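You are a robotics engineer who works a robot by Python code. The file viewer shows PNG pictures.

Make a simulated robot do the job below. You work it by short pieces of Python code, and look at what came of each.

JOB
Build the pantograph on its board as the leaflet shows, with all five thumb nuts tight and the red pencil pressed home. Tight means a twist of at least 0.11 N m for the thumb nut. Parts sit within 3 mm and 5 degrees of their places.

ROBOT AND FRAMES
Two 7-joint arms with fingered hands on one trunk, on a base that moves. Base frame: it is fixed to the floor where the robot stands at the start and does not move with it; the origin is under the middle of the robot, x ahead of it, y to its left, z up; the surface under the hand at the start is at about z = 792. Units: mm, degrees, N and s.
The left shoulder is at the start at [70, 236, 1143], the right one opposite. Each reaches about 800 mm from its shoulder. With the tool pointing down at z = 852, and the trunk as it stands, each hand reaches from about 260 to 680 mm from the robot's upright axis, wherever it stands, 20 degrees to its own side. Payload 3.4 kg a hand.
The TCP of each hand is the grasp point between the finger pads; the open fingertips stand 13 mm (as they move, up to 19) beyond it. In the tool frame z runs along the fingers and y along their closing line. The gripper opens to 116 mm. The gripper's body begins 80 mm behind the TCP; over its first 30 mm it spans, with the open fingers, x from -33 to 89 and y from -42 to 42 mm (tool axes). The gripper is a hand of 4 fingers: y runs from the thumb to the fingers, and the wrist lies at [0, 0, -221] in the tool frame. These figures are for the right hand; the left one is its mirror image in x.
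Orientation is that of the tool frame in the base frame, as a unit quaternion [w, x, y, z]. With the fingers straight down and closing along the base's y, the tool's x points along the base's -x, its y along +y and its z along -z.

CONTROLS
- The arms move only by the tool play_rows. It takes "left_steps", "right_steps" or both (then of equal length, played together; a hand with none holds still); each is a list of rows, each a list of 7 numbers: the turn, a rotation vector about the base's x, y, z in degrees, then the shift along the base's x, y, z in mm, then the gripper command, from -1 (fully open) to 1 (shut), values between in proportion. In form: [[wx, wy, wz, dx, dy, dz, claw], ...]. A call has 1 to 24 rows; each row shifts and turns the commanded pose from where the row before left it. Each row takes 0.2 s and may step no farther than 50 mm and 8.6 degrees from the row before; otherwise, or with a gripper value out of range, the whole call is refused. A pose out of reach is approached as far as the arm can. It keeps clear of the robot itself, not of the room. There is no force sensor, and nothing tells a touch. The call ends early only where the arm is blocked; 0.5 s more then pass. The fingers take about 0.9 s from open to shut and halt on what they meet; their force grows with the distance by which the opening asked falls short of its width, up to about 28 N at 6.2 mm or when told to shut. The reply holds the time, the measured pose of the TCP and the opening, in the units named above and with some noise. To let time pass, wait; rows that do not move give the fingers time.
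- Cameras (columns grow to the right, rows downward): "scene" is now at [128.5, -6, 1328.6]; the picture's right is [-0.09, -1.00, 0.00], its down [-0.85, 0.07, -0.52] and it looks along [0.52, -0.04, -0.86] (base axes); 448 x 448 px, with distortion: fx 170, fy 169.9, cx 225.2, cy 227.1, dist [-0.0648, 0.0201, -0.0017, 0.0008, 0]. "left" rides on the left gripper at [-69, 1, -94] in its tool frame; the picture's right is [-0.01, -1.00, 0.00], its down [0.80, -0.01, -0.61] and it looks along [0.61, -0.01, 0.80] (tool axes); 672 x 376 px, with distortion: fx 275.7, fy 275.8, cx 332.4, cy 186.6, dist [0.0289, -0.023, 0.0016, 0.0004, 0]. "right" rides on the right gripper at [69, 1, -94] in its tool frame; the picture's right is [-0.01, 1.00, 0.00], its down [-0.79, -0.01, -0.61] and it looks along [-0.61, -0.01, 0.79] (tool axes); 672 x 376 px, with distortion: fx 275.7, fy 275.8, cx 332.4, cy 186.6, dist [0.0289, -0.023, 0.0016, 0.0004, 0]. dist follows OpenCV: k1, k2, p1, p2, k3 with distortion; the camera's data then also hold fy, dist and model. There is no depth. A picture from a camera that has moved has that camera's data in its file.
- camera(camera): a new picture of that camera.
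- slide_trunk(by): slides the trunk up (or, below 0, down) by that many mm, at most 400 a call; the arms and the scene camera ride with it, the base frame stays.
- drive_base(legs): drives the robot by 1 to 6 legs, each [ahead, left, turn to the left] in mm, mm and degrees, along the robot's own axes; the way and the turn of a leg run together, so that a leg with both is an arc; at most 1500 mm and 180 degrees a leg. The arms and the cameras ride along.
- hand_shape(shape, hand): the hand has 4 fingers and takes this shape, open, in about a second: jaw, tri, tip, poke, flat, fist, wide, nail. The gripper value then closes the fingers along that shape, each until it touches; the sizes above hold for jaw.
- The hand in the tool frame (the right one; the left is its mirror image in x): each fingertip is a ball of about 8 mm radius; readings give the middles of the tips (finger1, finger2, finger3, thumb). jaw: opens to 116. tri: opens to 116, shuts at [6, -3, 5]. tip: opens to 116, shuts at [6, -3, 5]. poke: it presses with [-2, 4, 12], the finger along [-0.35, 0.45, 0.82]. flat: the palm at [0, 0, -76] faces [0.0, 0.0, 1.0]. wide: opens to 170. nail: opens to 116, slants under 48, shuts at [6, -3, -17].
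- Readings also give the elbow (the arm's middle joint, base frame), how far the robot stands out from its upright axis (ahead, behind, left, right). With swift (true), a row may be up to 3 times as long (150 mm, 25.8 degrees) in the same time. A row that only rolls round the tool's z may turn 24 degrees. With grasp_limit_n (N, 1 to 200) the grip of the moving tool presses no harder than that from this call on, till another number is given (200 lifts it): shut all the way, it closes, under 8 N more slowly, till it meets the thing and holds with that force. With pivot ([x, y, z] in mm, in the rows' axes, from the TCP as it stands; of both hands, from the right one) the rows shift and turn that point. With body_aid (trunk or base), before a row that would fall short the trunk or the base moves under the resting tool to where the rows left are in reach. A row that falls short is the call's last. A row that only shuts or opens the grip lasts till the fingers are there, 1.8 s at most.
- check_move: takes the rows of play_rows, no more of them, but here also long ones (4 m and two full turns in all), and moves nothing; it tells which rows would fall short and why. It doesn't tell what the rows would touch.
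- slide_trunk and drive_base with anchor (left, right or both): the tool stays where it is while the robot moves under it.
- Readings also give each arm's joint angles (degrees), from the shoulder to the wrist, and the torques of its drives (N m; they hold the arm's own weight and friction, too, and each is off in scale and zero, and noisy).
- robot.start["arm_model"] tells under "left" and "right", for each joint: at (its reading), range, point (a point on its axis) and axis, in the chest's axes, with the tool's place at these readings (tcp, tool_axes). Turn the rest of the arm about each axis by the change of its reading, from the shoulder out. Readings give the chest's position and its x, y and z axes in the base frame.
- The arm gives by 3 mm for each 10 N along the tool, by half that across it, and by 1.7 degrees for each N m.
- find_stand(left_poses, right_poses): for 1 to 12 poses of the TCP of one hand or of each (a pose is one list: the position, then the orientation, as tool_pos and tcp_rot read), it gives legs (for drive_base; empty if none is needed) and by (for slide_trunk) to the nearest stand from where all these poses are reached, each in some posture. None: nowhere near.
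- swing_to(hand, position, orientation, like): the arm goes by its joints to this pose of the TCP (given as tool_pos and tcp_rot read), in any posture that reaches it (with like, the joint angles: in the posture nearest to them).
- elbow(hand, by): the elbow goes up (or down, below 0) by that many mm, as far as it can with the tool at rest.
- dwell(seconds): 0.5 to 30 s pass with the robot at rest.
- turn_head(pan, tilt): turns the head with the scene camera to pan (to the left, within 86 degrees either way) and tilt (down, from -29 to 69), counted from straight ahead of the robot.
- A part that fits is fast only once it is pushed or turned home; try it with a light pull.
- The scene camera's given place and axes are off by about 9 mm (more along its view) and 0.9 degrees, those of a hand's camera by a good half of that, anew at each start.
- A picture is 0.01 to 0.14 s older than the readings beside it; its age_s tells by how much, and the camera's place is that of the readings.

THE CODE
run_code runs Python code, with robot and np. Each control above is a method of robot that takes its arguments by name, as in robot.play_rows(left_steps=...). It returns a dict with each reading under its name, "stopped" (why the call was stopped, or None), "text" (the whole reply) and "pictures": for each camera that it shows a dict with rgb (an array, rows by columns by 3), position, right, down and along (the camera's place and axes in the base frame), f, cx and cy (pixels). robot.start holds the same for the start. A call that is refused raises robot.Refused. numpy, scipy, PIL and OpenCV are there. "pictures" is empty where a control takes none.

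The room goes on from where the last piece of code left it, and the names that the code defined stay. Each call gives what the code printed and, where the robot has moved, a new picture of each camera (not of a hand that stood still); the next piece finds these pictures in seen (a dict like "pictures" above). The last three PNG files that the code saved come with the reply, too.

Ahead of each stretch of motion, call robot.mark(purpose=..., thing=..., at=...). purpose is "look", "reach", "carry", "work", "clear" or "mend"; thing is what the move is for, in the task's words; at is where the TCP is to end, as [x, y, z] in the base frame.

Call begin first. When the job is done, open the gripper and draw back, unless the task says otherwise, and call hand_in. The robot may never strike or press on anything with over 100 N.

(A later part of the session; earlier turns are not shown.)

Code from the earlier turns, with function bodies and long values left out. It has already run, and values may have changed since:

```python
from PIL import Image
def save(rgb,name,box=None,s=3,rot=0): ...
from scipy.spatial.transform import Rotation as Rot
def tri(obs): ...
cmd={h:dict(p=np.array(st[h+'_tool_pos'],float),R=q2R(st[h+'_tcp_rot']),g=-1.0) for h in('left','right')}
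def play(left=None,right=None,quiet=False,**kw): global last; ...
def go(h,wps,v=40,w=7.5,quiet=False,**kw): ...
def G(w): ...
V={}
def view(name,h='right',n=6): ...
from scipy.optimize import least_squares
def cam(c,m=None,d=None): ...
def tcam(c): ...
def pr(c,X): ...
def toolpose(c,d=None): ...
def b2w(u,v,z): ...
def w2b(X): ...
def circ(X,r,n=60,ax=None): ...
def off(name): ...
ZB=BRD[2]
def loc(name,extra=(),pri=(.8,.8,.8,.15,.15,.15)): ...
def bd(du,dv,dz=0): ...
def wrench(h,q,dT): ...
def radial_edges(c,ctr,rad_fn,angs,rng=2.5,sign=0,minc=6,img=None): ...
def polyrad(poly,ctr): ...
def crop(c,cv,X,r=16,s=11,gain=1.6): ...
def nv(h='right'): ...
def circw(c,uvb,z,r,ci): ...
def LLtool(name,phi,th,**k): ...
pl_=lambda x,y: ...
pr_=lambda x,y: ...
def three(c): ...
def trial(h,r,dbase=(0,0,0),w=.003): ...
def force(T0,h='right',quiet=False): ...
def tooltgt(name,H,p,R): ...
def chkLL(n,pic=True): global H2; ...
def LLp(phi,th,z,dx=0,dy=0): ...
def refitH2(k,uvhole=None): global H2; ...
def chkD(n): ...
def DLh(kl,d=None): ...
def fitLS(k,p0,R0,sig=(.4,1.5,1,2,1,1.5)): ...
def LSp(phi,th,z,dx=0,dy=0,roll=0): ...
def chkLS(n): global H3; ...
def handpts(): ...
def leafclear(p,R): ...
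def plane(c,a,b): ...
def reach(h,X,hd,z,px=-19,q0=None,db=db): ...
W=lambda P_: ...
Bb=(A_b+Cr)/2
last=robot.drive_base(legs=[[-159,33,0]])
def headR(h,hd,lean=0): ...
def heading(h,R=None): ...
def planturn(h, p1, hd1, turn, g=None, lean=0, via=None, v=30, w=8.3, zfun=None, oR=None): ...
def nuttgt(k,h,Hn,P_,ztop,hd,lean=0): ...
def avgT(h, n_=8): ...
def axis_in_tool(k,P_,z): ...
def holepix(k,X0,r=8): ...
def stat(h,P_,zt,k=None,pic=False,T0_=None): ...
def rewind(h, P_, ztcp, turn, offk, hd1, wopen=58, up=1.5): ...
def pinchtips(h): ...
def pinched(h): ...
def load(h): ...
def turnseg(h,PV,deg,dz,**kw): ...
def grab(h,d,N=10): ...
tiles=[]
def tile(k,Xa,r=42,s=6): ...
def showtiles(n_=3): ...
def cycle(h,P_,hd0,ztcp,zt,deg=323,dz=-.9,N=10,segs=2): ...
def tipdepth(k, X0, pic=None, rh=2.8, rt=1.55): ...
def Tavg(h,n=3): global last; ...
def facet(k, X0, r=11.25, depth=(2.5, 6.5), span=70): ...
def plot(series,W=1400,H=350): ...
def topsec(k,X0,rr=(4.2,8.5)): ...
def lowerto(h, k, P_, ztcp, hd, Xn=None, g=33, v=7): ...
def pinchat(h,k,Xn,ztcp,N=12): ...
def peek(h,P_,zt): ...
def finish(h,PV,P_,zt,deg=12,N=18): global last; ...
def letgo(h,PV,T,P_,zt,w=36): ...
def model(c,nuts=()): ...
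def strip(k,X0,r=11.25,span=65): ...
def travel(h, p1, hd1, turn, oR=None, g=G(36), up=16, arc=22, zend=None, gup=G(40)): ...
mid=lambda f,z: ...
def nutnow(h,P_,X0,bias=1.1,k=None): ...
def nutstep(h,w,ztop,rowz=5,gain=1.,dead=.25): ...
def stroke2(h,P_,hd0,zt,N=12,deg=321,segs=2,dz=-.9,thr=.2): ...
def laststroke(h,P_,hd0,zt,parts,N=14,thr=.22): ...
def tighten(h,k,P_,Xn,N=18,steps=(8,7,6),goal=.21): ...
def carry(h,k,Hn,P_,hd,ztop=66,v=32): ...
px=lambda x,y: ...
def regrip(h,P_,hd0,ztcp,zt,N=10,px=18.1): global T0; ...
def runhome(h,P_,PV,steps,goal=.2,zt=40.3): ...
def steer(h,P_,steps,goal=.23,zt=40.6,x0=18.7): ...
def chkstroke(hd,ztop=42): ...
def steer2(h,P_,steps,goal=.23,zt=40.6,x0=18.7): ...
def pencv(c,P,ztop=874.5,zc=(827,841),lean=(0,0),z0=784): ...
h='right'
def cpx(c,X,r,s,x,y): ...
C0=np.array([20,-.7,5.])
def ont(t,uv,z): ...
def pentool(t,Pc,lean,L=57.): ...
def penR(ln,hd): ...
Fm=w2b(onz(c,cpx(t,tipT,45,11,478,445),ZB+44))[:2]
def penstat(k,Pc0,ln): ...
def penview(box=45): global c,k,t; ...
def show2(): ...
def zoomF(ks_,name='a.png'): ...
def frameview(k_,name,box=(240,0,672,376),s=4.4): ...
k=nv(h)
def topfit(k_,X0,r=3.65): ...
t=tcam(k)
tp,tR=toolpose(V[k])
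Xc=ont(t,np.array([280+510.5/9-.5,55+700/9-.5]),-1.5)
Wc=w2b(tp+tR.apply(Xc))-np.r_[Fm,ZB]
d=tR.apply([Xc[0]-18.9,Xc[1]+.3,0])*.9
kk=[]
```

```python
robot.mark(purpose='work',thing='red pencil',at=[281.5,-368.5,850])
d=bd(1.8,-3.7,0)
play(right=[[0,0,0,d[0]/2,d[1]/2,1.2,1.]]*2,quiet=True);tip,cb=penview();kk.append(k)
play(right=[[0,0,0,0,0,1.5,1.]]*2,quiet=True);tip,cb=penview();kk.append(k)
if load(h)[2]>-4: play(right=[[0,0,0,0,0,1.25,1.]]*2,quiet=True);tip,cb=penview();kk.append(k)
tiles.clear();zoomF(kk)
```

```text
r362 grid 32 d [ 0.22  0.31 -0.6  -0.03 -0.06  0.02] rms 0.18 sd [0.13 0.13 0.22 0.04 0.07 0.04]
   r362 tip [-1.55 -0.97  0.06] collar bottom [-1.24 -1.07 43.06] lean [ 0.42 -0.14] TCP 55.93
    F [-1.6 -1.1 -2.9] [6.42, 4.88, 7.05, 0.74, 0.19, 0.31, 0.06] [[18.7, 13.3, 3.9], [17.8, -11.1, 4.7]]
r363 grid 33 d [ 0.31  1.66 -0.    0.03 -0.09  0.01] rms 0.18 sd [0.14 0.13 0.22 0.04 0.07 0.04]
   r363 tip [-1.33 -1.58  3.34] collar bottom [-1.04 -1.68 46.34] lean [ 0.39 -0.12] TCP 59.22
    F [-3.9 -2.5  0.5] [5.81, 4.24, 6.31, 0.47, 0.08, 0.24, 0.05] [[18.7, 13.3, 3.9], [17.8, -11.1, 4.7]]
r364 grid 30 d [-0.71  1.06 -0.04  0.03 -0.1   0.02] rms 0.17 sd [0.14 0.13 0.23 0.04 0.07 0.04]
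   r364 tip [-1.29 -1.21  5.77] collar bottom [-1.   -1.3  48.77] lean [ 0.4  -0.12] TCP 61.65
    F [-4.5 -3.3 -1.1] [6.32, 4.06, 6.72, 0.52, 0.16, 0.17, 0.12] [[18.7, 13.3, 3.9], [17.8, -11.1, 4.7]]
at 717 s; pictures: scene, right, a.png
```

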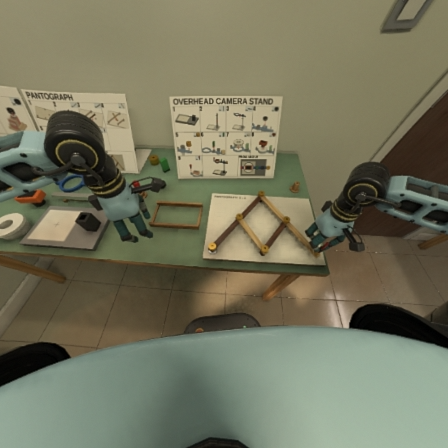

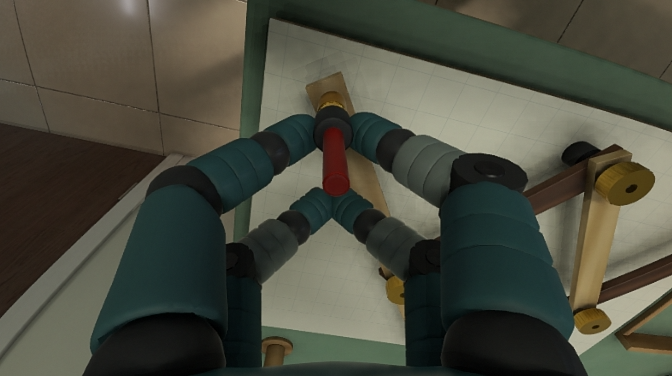

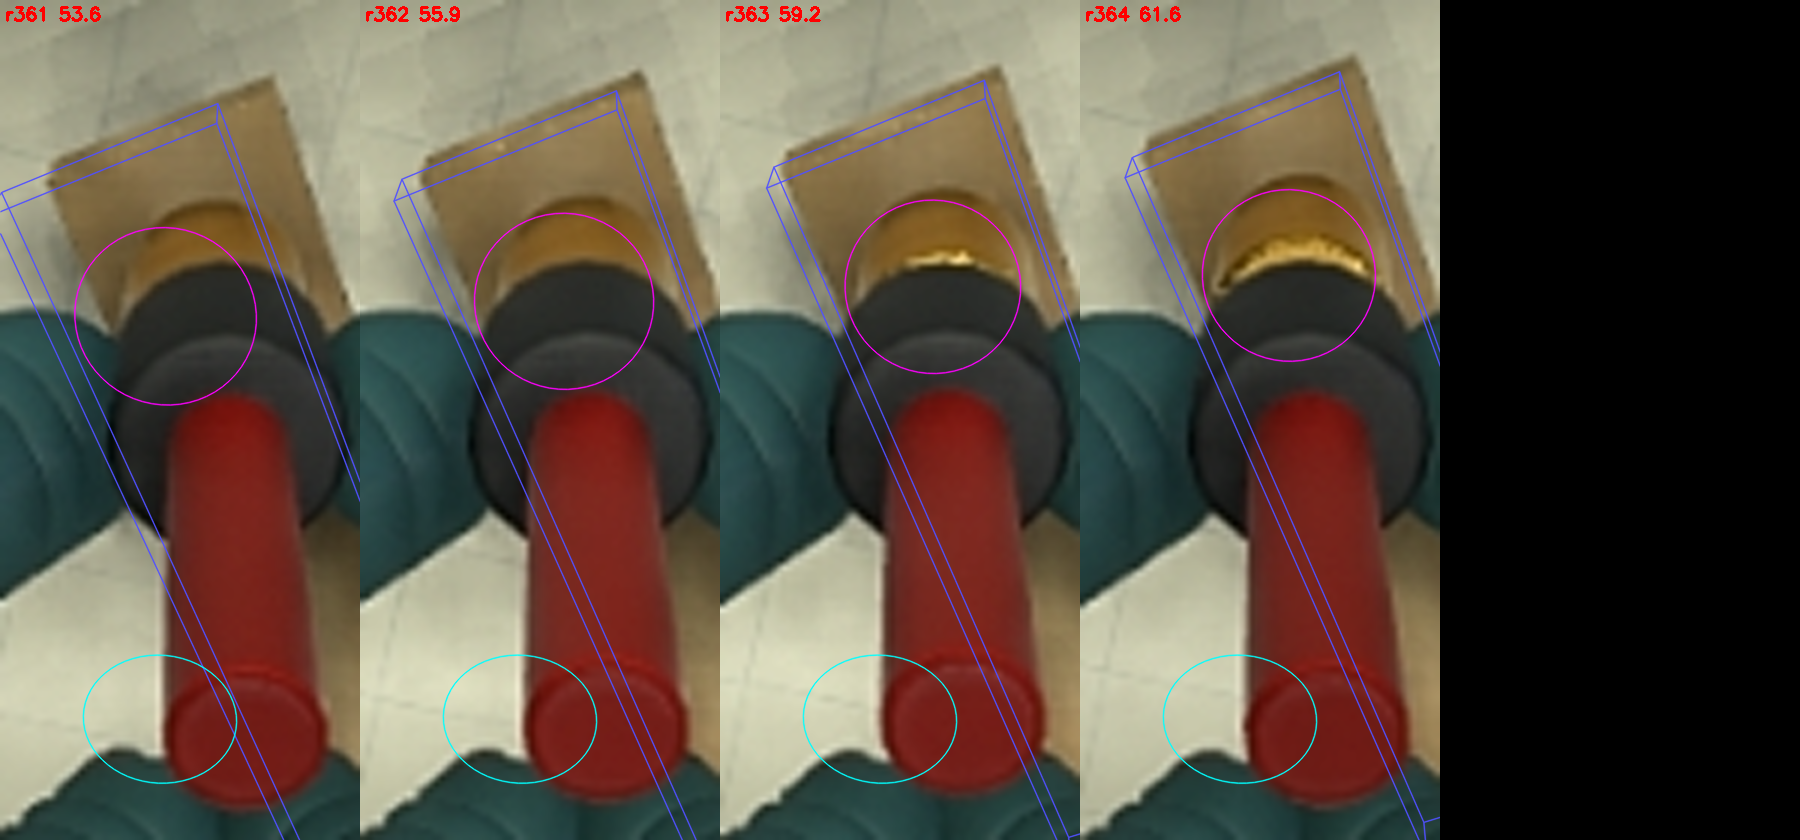

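```python
o,oR=off('l306');R1=headR('left',55);pB_=b2w(Bb[0],Bb[1],ZB+66)-R1.apply([-18.9,0,0])+o
s=cmd['left'];rowsL=planturn('left',pB_,55,130,g=G(10),oR=oR,zfun=lambda f:s['p'][2]+(pB_[2]-s['p'][2])*f*f)
rowsL[-1][6]=1.0
rowsR=[[0,0,0,0,0,z_,1.] for z_ in(5,8,10,10,7)]
print(len(rowsL),robot.check_move(left_steps=rowsL)['text'][:80])
robot.mark(purpose='mend',thing='red pencil',at=[281.5,-368.5,893])
play(left=rowsL,right=rowsR,grasp_limit_n=16)
k=nv('right');loc(k);kl=nv('left');loc(kl);t=tcam(k)
Image.fromarray(crop(t,[],C0,r=85,s=6,gain=1.6)).save('a.png')
cl=cam(kl);Image.fromarray(crop(cl,[circw(cl,Fm,ZB+z_,7,3) for z_ in(43,0)],b2w(Fm[0],Fm[1],ZB+40),r=45,s=11,gain=1.1)).save('b.png');print(last['left_fingertips'],last['right_fingertips'])
```

```text
16 every row is in reach
left fingertips at the last pose, as now bent (base frame)
left t 721.4 pos [ 405.4 -167.7  855.6] err [1.87 0.68 3.56] rerr [ 0.82  0.2  -0.33] w 0.0 J [ 86.4  -7.5 -92.3  66.4 -92.6  87.5  38.8] T [10.44, -0.54, 5.69, 0.28, -0.1, -0.17, -0.1] stop None
right t 721.4 pos [ 280.5 -369.6  893.6] err [ 3.05  1.34 10.81] rerr [-0.09  0.28 -0.35] w 7.2 J [ 72.7  88.4 -72.5 135.5 -89.   93.4 132.4] T [5.79, 3.75, 6.69, -0.27, 0.07, 0.07, 0.03] stop None
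r365 grid 34 d [ 0.12  0.39 -0.57  0.01 -0.1  -0.05] rms 0.22 sd [0.19 0.15 0.27 0.05 0.08 0.03]
l366 grid 12 d [-0.64  0.8   0.93  0.01  0.01 -0.06] rms 0.23 sd [0.18 0.18 0.16 0.14 0.11 0.05]
[[-18.7, 7.0, 4.3], [19.4, 5.7, 4.5], [19.5, -7.0, 4.2], [-17.6, -5.3, 3.6]] [[18.7, 13.3, 3.9], [-19.3, 4.5, 2.9], [-19.1, -5.0, 3.3], [17.8, -11.1, 4.7]]
at 721 s; pictures: scene, right, left, a.png, b.png
```

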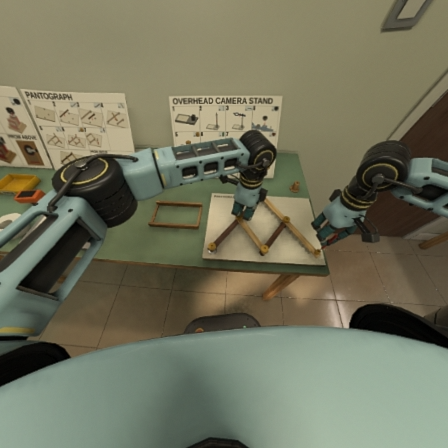

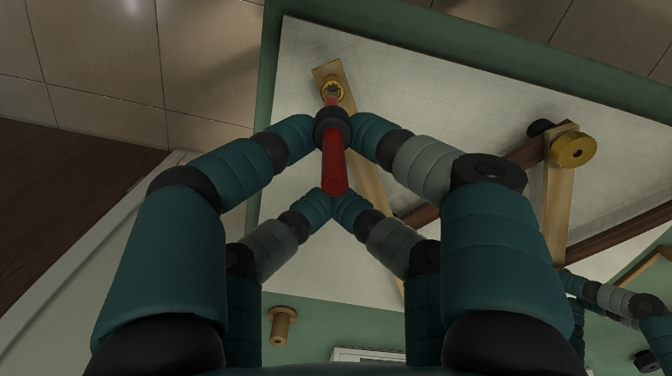

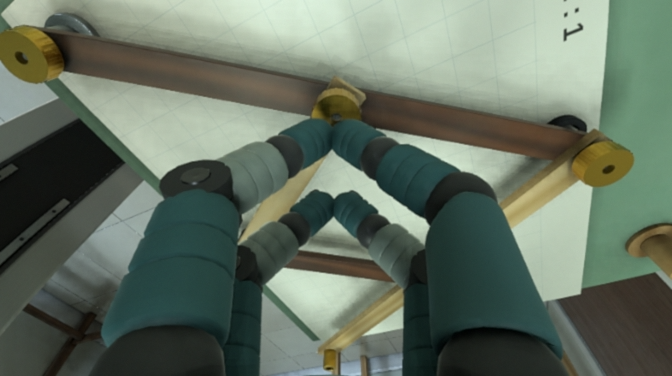

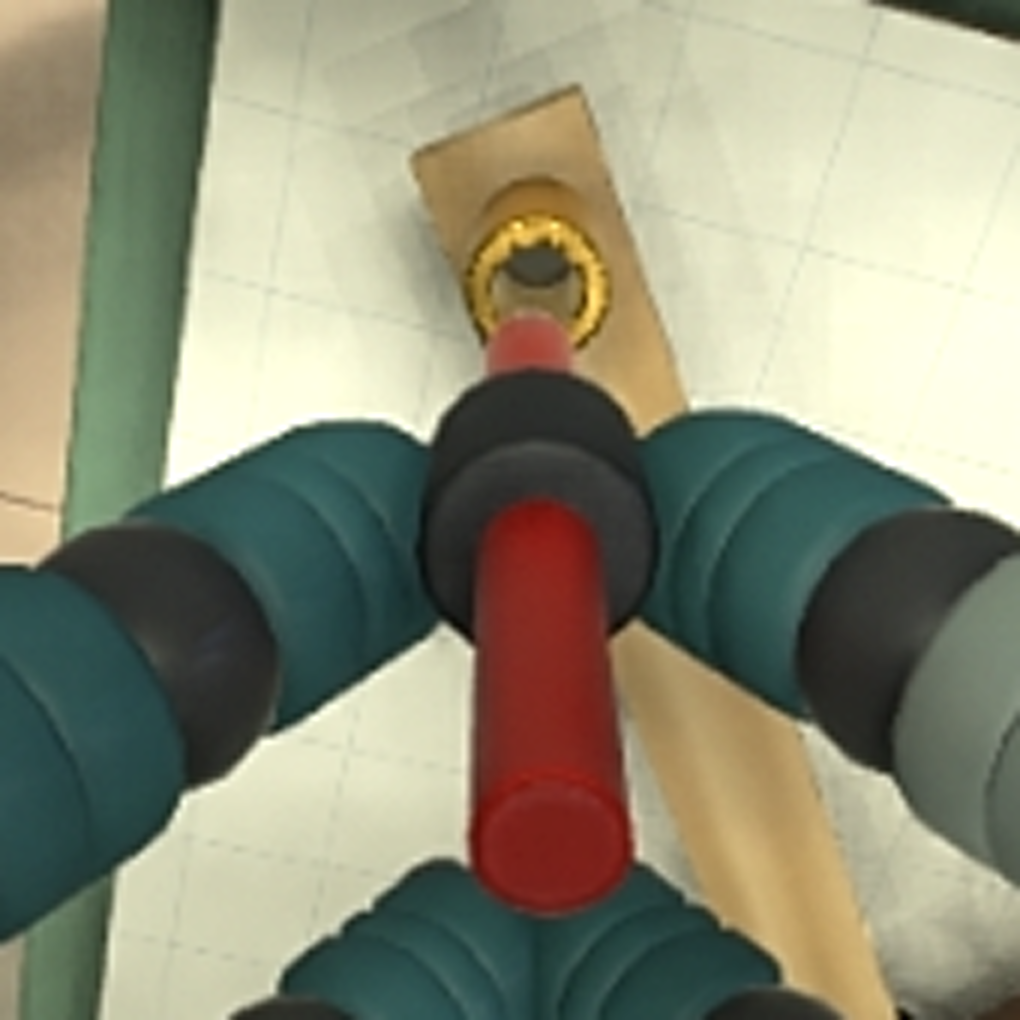

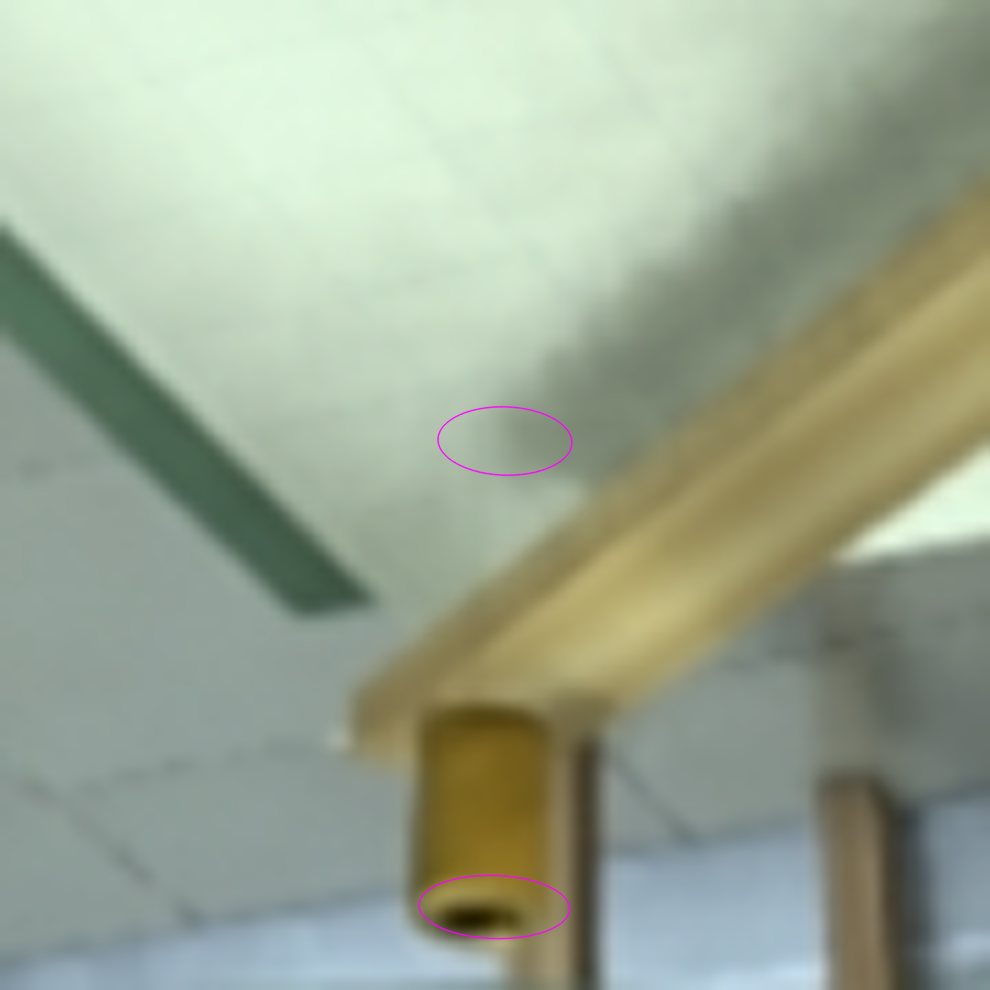

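```python
o,oR=off(kl);R1=headR('left',55)*Rot.from_rotvec([0,10,0],degrees=True);ball=np.array([-18.3,0,4.])
p1=b2w(Bb[0],Bb[1],ZB+51)-R1.apply(ball)+o
robot.mark(purpose='reach',thing='thumb nut',at=[float(x) for x in p1-o-[0,0,4]])
go('left',[(p1+[0,0,5],oR*R1,1.0),(p1,None,None)],6,4)
TL0=np.array(last['left_joint torques'])
def lview():
    global kl,cl
    kl=nv('left');loc(kl);cl=cam(kl);tp_,tR_=toolpose(V[kl]);w_=wrench('left',last['left_joint angles'],np.array(last['left_joint torques'])-TL0)
    print('  ',kl,'ball',(w2b(tp_+tR_.apply(ball))-np.r_[Bb,ZB]).round(2),'F',w_[:3].round(1),[t_ for t_ in last['left_fingertips'] if t_[0]<0]);return w_
w_=lview()
robot.mark(purpose='work',thing='thumb nut',at=[float(x) for x in p1-o-[0,0,4]])
for dz_ in(5,2.5,2,1.5):
    play(left=[[0,0,0,0,0,-dz_/2,1.]]*2,quiet=True);w_=lview()
    if w_[2]>14 or last['stopped']: break
Image.fromarray(crop(cl,[circw(cl,Fm,ZB+z_,7,3) for z_ in(43,0)],b2w(Fm[0],Fm[1],ZB+40),r=45,s=11,gain=1.1)).save('b.png')
```

```text
left t 722.9 pos [ 404.3 -166.2  850.3] err [-0.22  1.62  6.29] rerr [ 0.59 -0.22 -0.51] w 0.0 J [ 82.4  -1.6 -88.9  69.2 -89.9  82.4  34.9] T [10.69, -1.04, 5.56, 0.8, 0.24, -0.28, -0.08] stop None
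l367 grid 9 d [ 0.3   0.54 -0.54  0.02 -0.03 -0.12] rms 0.24 sd [0.18 0.16 0.14 0.12 0.11 0.06]
   l367 ball [-0.65 -0.43 51.88] F [0. 0. 0.] [[-19.5, 5.4, 4.2], [-18.3, -4.2, 3.7]]
l368 grid 9 d [-0.17  1.    0.54  0.05  0.03 -0.03] rms 0.25 sd [0.18 0.16 0.14 0.13 0.11 0.06]
   l368 ball [-0.83 -0.08 51.26] F [ 0.1 -0.6  9.2] [[-19.5, 5.4, 4.2], [-18.3, -4.2, 3.7]]
l369 grid 9 d [ 0.53  1.19  0.57  0.02 -0.05 -0.07] rms 0.25 sd [0.18 0.16 0.14 0.12 0.11 0.06]
   l369 ball [-0.89 -0.15 50.98] F [ 1.  -1.1 16.5] [[-19.5, 5.4, 4.2], [-18.3, -4.2, 3.7]]
at 725 s; pictures: scene, left, b.png
```

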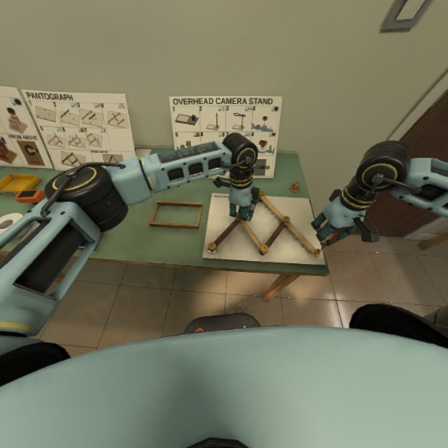

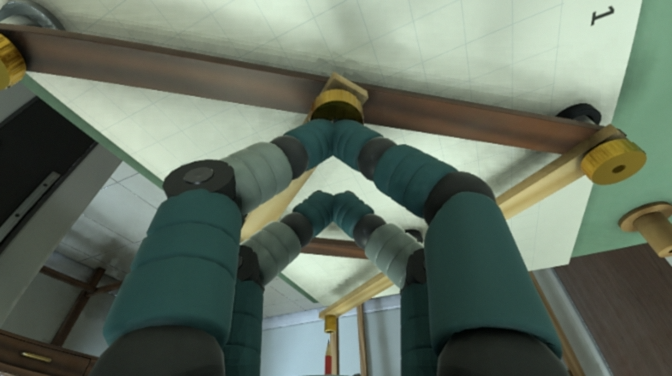

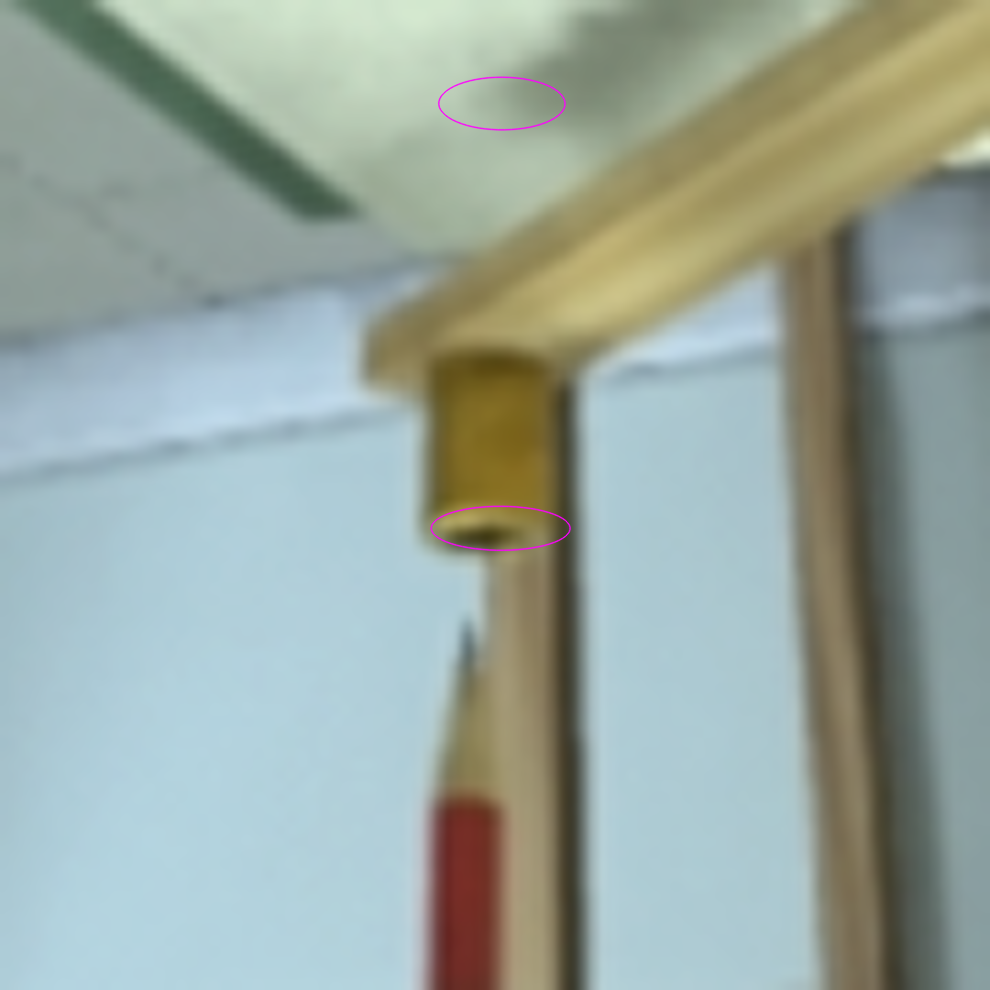

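```python
k=nv('right');loc(k);c=cam(k);t=tcam(k);tp,tR=toolpose(V[k])
view('lz','left',12);V['lz']['d']=V[kl]['d'].copy();cl=cam('lz');XL=b2w(Fm[0],Fm[1],ZB+40)
pl_=lambda x,y:cpx(cl,XL,45,11,x,y)
ims=crop(t,[],C0,r=85,s=6,gain=1.6)
Fs=tri([(c,cpx(t,C0,85,6,539,291)),(cl,pl_(487,530))]);print('sleeve top',Fs if isinstance(Fs,np.ndarray) else Fs)
Fs=np.array(Fs[0] if isinstance(Fs,tuple) else Fs);print(w2b(Fs)-np.r_[Fm,ZB])
# pencil: unknown collar-top point and lean, lengths to be found
def res(x):
    P=np.r_[x[:3]];a=np.r_[np.tan(np.radians(x[3:5])),1.];a/=np.linalg.norm(a);W=lambda s:tp+tR.apply(P+a*s)
    R_=Rot.align_vectors([a],[[0,0,1]])[0];base=pr(t,P+R_.apply(circ([0,0,x[5]],3.65)))
    return np.r_[(pr(t,P)[0]-cpx(t,C0,85,6,540,547))/.3,(pr(t,P-a*32.5)[0]-cpx(t,C0,85,6,552,846))/.3,([base[:,0].mean(),base[:,1].min()]-cpx(t,C0,85,6,531,313))/.3,(pr(cl,W(x[5]))[0]-pl_(467,808))/.3,(pr(cl,W(x[6]))[0]-pl_(468,615))/.3,(x[2]+2.7)/1.]
s_=least_squares(res,[19,1,-2.7,0,0,35,53]);print(s_.x,s_.fun.round(1));x=s_.x
Pc0=x[:3].copy();ln=x[3:5].copy();LT=x[6];a=np.r_[np.tan(np.radians(ln)),1.];a/=np.linalg.norm(a)
for s2 in(LT,x[5],14,0,-32.5): print(s2,(w2b(tp+tR.apply(Pc0+a*s2))-w2b(Fs)+[0,0,Fs[2]-ZB]).round(2))
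Image.fromarray(crop(t,pentool(t,Pc0,ln,LT),C0,r=85,s=6,gain=1.6)).save('a.png')
```

```text
r370 grid 33 d [-0.71  0.31  0.   -0.   -0.03 -0.12] rms 0.22 sd [0.19 0.15 0.27 0.05 0.07 0.03]
sleeve top (array([ 260.81, -369.83,  834.07]), [array([-0.3,  0.4]), array([-0.2, -0.1])])
[-1.61  0.32 43.  ]
[20.29  1.09 -1.06 -1.98 -0.28 36.87 53.82] [ 0.1  1.4 -0.1 -0.5  0.8 -1.6  1.   0.9  1.2  0.   1.6]
53.81932199089787 [-1.8  -1.04 50.31]
36.87177712700924 [-1.59 -0.61 67.25]
14 [-1.3  -0.03 90.11]
0 [ -1.13   0.32 104.1 ]
-32.5 [ -0.72   1.15 136.59]
at 725 s; pictures: a.png
```

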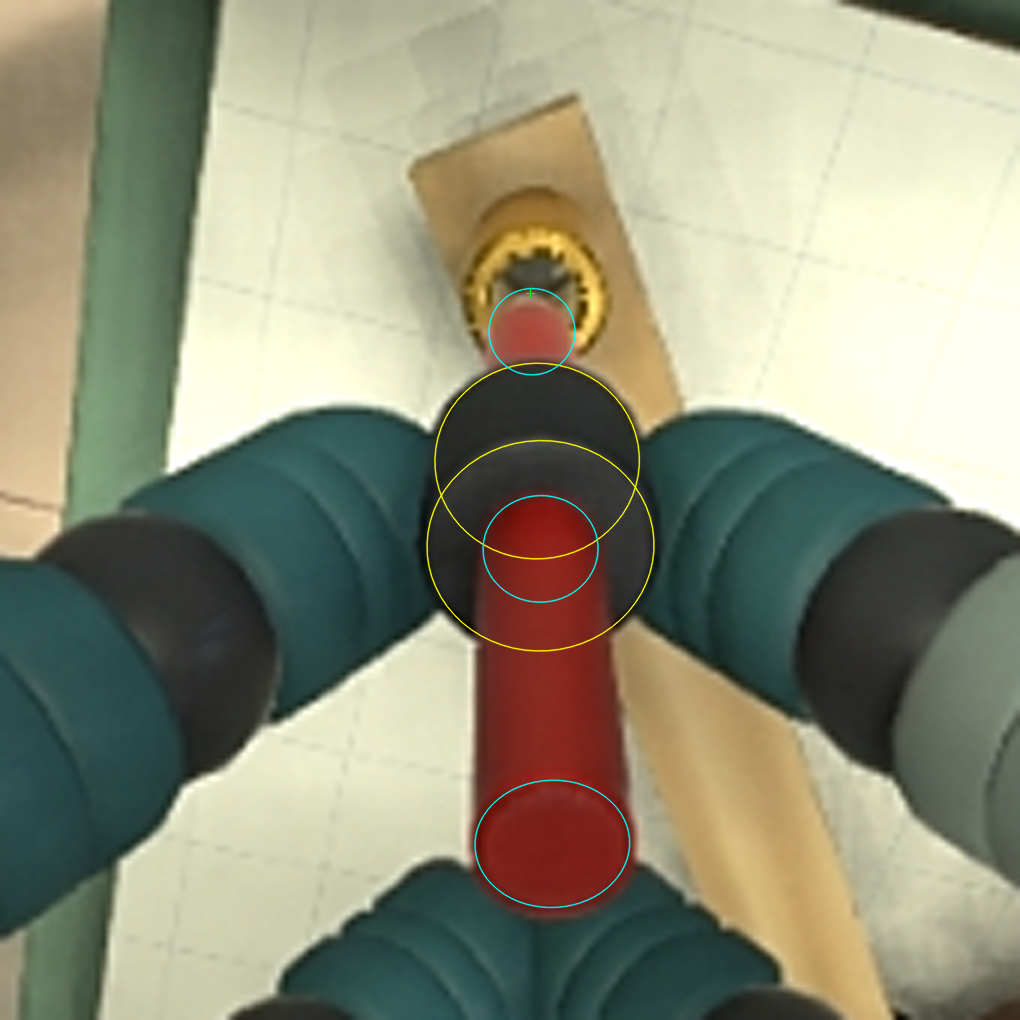

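```python
Fs=np.array(tri([(c,cpx(t,C0,85,6,536,302)),(cl,pl_(487,530))])[0]);print(w2b(Fs)-np.r_[Fm,ZB])
def res(x):
    P=np.r_[x[:3]];a=np.r_[np.tan(np.radians(x[3:5])),1.];a/=np.linalg.norm(a);W=lambda s:tp+tR.apply(P+a*s)
    R_=Rot.align_vectors([a],[[0,0,1]])[0];base=pr(t,P+R_.apply(circ([0,0,x[5]],3.65)))
    return np.r_[(pr(t,P)[0]-cpx(t,C0,85,6,539,549))/.3,(pr(t,P-a*32.5)[0]-cpx(t,C0,85,6,553,848))/.3,([base[:,0].mean(),base[:,1].min()]-cpx(t,C0,85,6,530,300))/.3,(pr(cl,W(x[5]))[0]-pl_(467,808))/.3,(pr(cl,W(x[6]))[0]-pl_(468,615))/.3,(x[2]+2.7)/1.]
s_=least_squares(res,[19,1,-2.7,0,0,35,53]);print(s_.x,s_.fun.round(1));x=s_.x
Pc0=x[:3].copy();ln=x[3:5].copy();LT=x[6];a=np.r_[np.tan(np.radians(ln)),1.];a/=np.linalg.norm(a)
for s2 in(LT,x[5],14,0,-32.5): print(s2,(w2b(tp+tR.apply(Pc0+a*s2))-w2b(Fs)+[0,0,Fs[2]-ZB]).round(2))
print(last['right_fingertips'],tp[2]-ZB)
Image.fromarray(crop(cl,[],XL,r=45,s=11,gain=1.1)).save('b.png')
```

```text
[-1.04  0.49 43.21]
[21.21  1.02 -2.76 -2.27 -0.44 39.   55.71] [ 0.1 -0.3 -0.1  0.1 -0.   0.1 -0.2 -0.   0.3  0.  -0.1]
55.71126178797654 [-2.88 -1.57 50.16]
39.00199625107038 [-2.76 -1.13 66.86]
14 [-2.59 -0.46 91.85]
0 [ -2.49  -0.08 105.85]
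-32.5 [ -2.26   0.79 138.34]
[[18.7, 13.3, 3.9], [-19.3, 4.5, 2.9], [-19.1, -5.0, 3.3], [18.2, -11.0, 3.8]] 101.98447087978877
at 725 s; pictures: b.png
```

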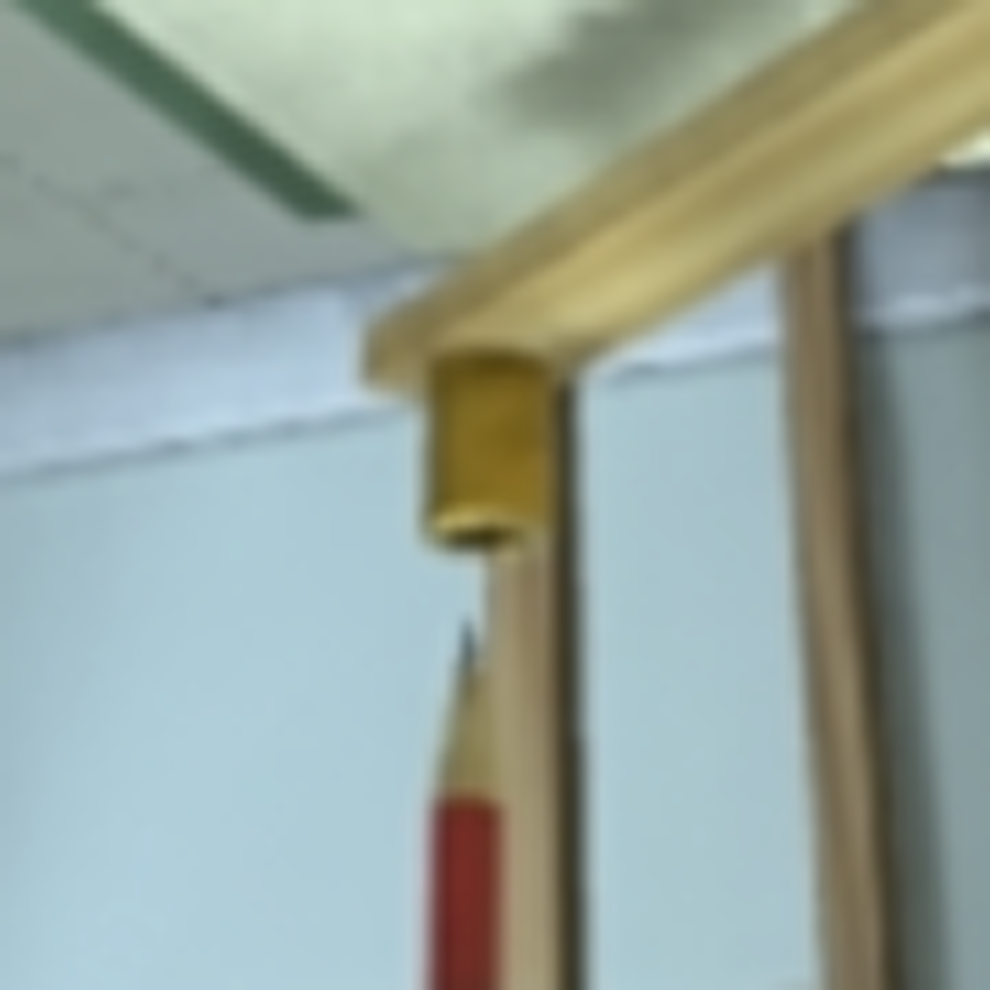

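```python
w_=lview()
k=nv('right');loc(k);c=cam(k);t=tcam(k)
print(toolpose(V[k]))
print(XL)
im1=crop(cl,[],XL,r=80,s=6)
im2=crop(t,[],np.array([19.5,-1,12.]),r=80,s=6,gain=1.4)
Image.fromarray(np.hstack([im1,im2])).save('a.png')
Image.fromarray(np.vstack([V[kl]['rgb'],V[k]['rgb']])).resize((1344,1504)).save('b.png')
```

```text
l371 grid 10 d [ 0.54  1.23  0.59 -0.02 -0.04 -0.05] rms 0.26 sd [0.17 0.14 0.14 0.09 0.1  0.06]
   l371 ball [-0.89 -0.12 51.  ] F [ 1.  -1.1 16.5] [[-19.5, 5.4, 4.2], [-18.3, -4.2, 3.7]]
r372 grid 34 d [-0.73  0.31  0.08 -0.01 -0.02 -0.12] rms 0.22 sd [0.19 0.14 0.26 0.05 0.07 0.03]
(array([ 279.96, -368.77,  893.14]), Rotation.from_matrix(array([[-1.  , -0.08, -0.05],
                            [-0.08,  1.  , -0.02],
                            [ 0.05, -0.02, -1.  ]])))
[ 262.34 -370.42  831.07]
at 725 s; pictures: a.png, b.png
```

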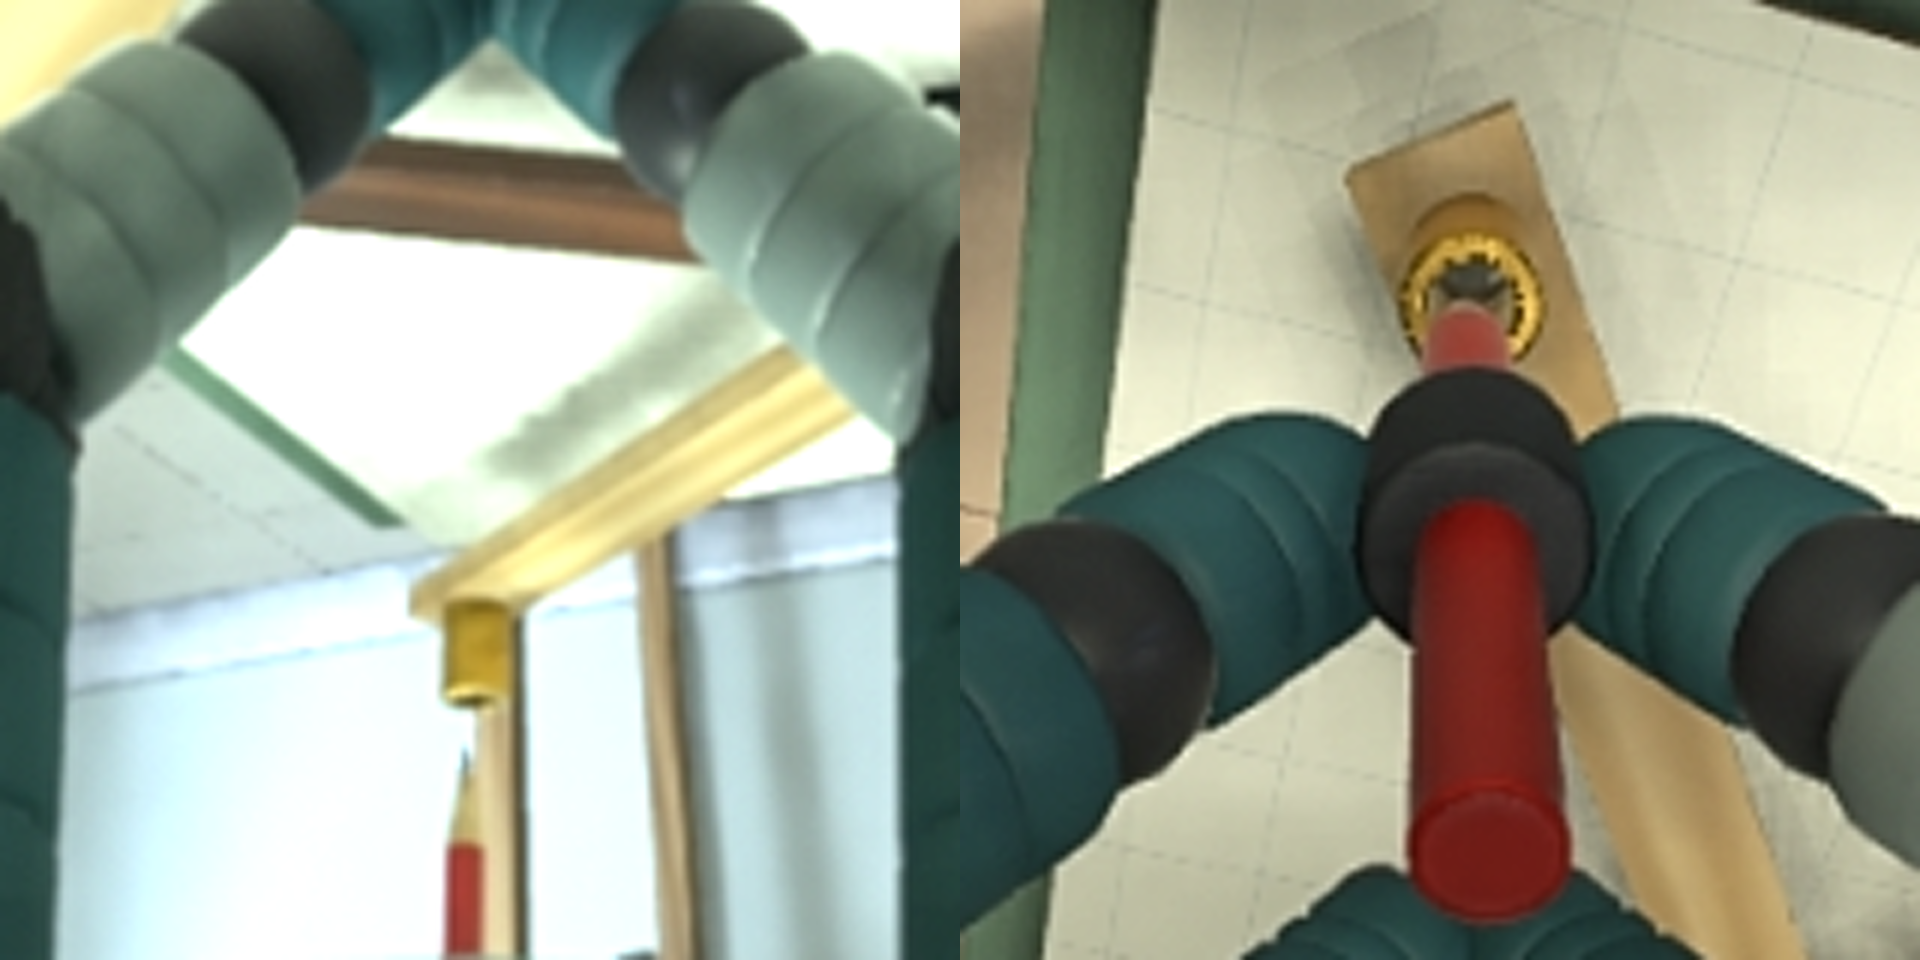

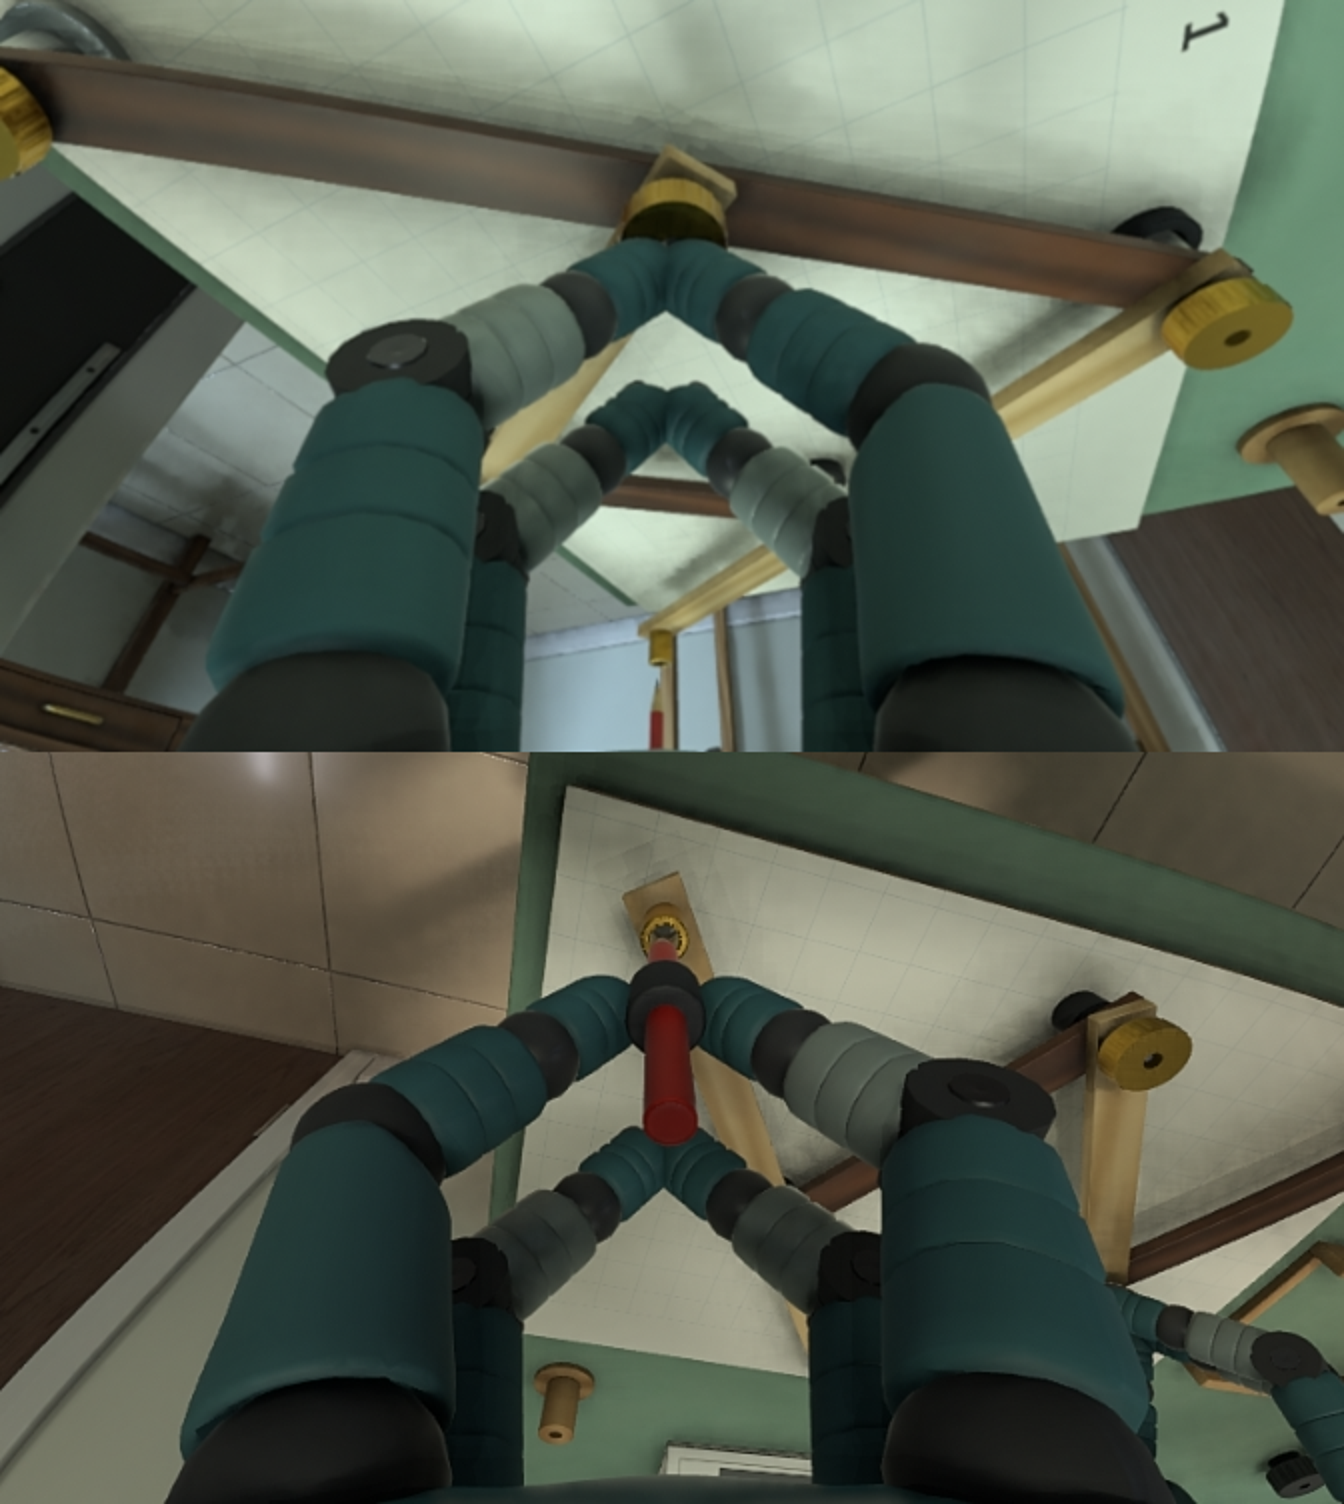

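```python
def penW(k_):
    tp,tR=toolpose(V[k_]);a=np.r_[np.tan(np.radians(ln)),1.];a/=np.linalg.norm(a);W=lambda s:tp+tR.apply(Pc0+a*s)
    return tp,tR,tR.apply(a),W
tp,tR,aw,W=penW(k)
print('axis',aw,'tip',W(LT)-Fs,'cb',W(14)-Fs)
dR=Rot.align_vectors([[0,0,-1.]],[aw])[0];print(dR.as_rotvec(degrees=True))
# new TCP so that axis is on sleeve axis and the point is 12 mm inside the sleeve
tipv=dR.apply(W(LT)-tp)
tp_new=Fs+np.array([0,0,-10.])-tipv
d=tp_new-tp;print(d)
robot.mark(purpose='carry',thing='red pencil',at=[float(x) for x in tp_new+np.array([0,0,-31.])])
g=cmd[h]['g'];p0=cmd[h]['p'].copy();R1=dR*cmd[h]['R']
go(h,[(p0+np.r_[d[:2],-4],R1,g,4),(p0+d,R1,g,7)],grasp_limit_n=16)
k=nv(h);loc(k);c=cam(k);t=tcam(k);tp,tR,aw,W=penW(k);print('axis',aw,'tip',W(LT)-Fs,'cb',W(14)-Fs,load(h)[:3])
w_=lview()
Image.fromarray(np.hstack([crop(cl,[],XL,r=45,s=10),crop(t,pentool(t,Pc0,ln,LT),np.array([19.5,-1,12.]),r=75,s=6,gain=1.4)])).save('a.png')
```

```text
axis [-0.01 -0.03 -1.  ] tip [-3.13 -1.09  7.03] cb [-2.65 -0.02 48.72]
[ 1.46 -0.65  0.  ]
[  2.53  -0.24 -16.75]
right t 727.3 pos [ 283.3 -368.   877.8] err [ 3.31  3.18 11.76] rerr [-0.48  0.18 -0.25] w 7.2 J [ 70.5  88.8 -74.1 134.8 -91.3  89.4 131.3] T [5.82, 4.48, 6.38, 0.04, 0.06, 0.06, 0.01] stop None
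r373 grid 32 d [-0.22 -0.14 -1.19  0.01 -0.08 -0.06] rms 0.22 sd [0.16 0.13 0.25 0.05 0.07 0.03]
axis [ 0.   -0.01 -1.  ] tip [ 0.63  0.25 -9.94] cb [ 0.61  0.52 31.77] [-4.76 -1.05  0.54]
l374 grid 10 d [ 0.44  1.18  0.64 -0.03 -0.   -0.04] rms 0.27 sd [0.17 0.14 0.14 0.09 0.1  0.06]
   l374 ball [-0.94 -0.14 51.01] F [ 1.3 -2.3 16.4] [[-19.5, 5.4, 4.2], [-18.3, -4.2, 3.7]]
at 727 s; pictures: scene, right, a.png
```

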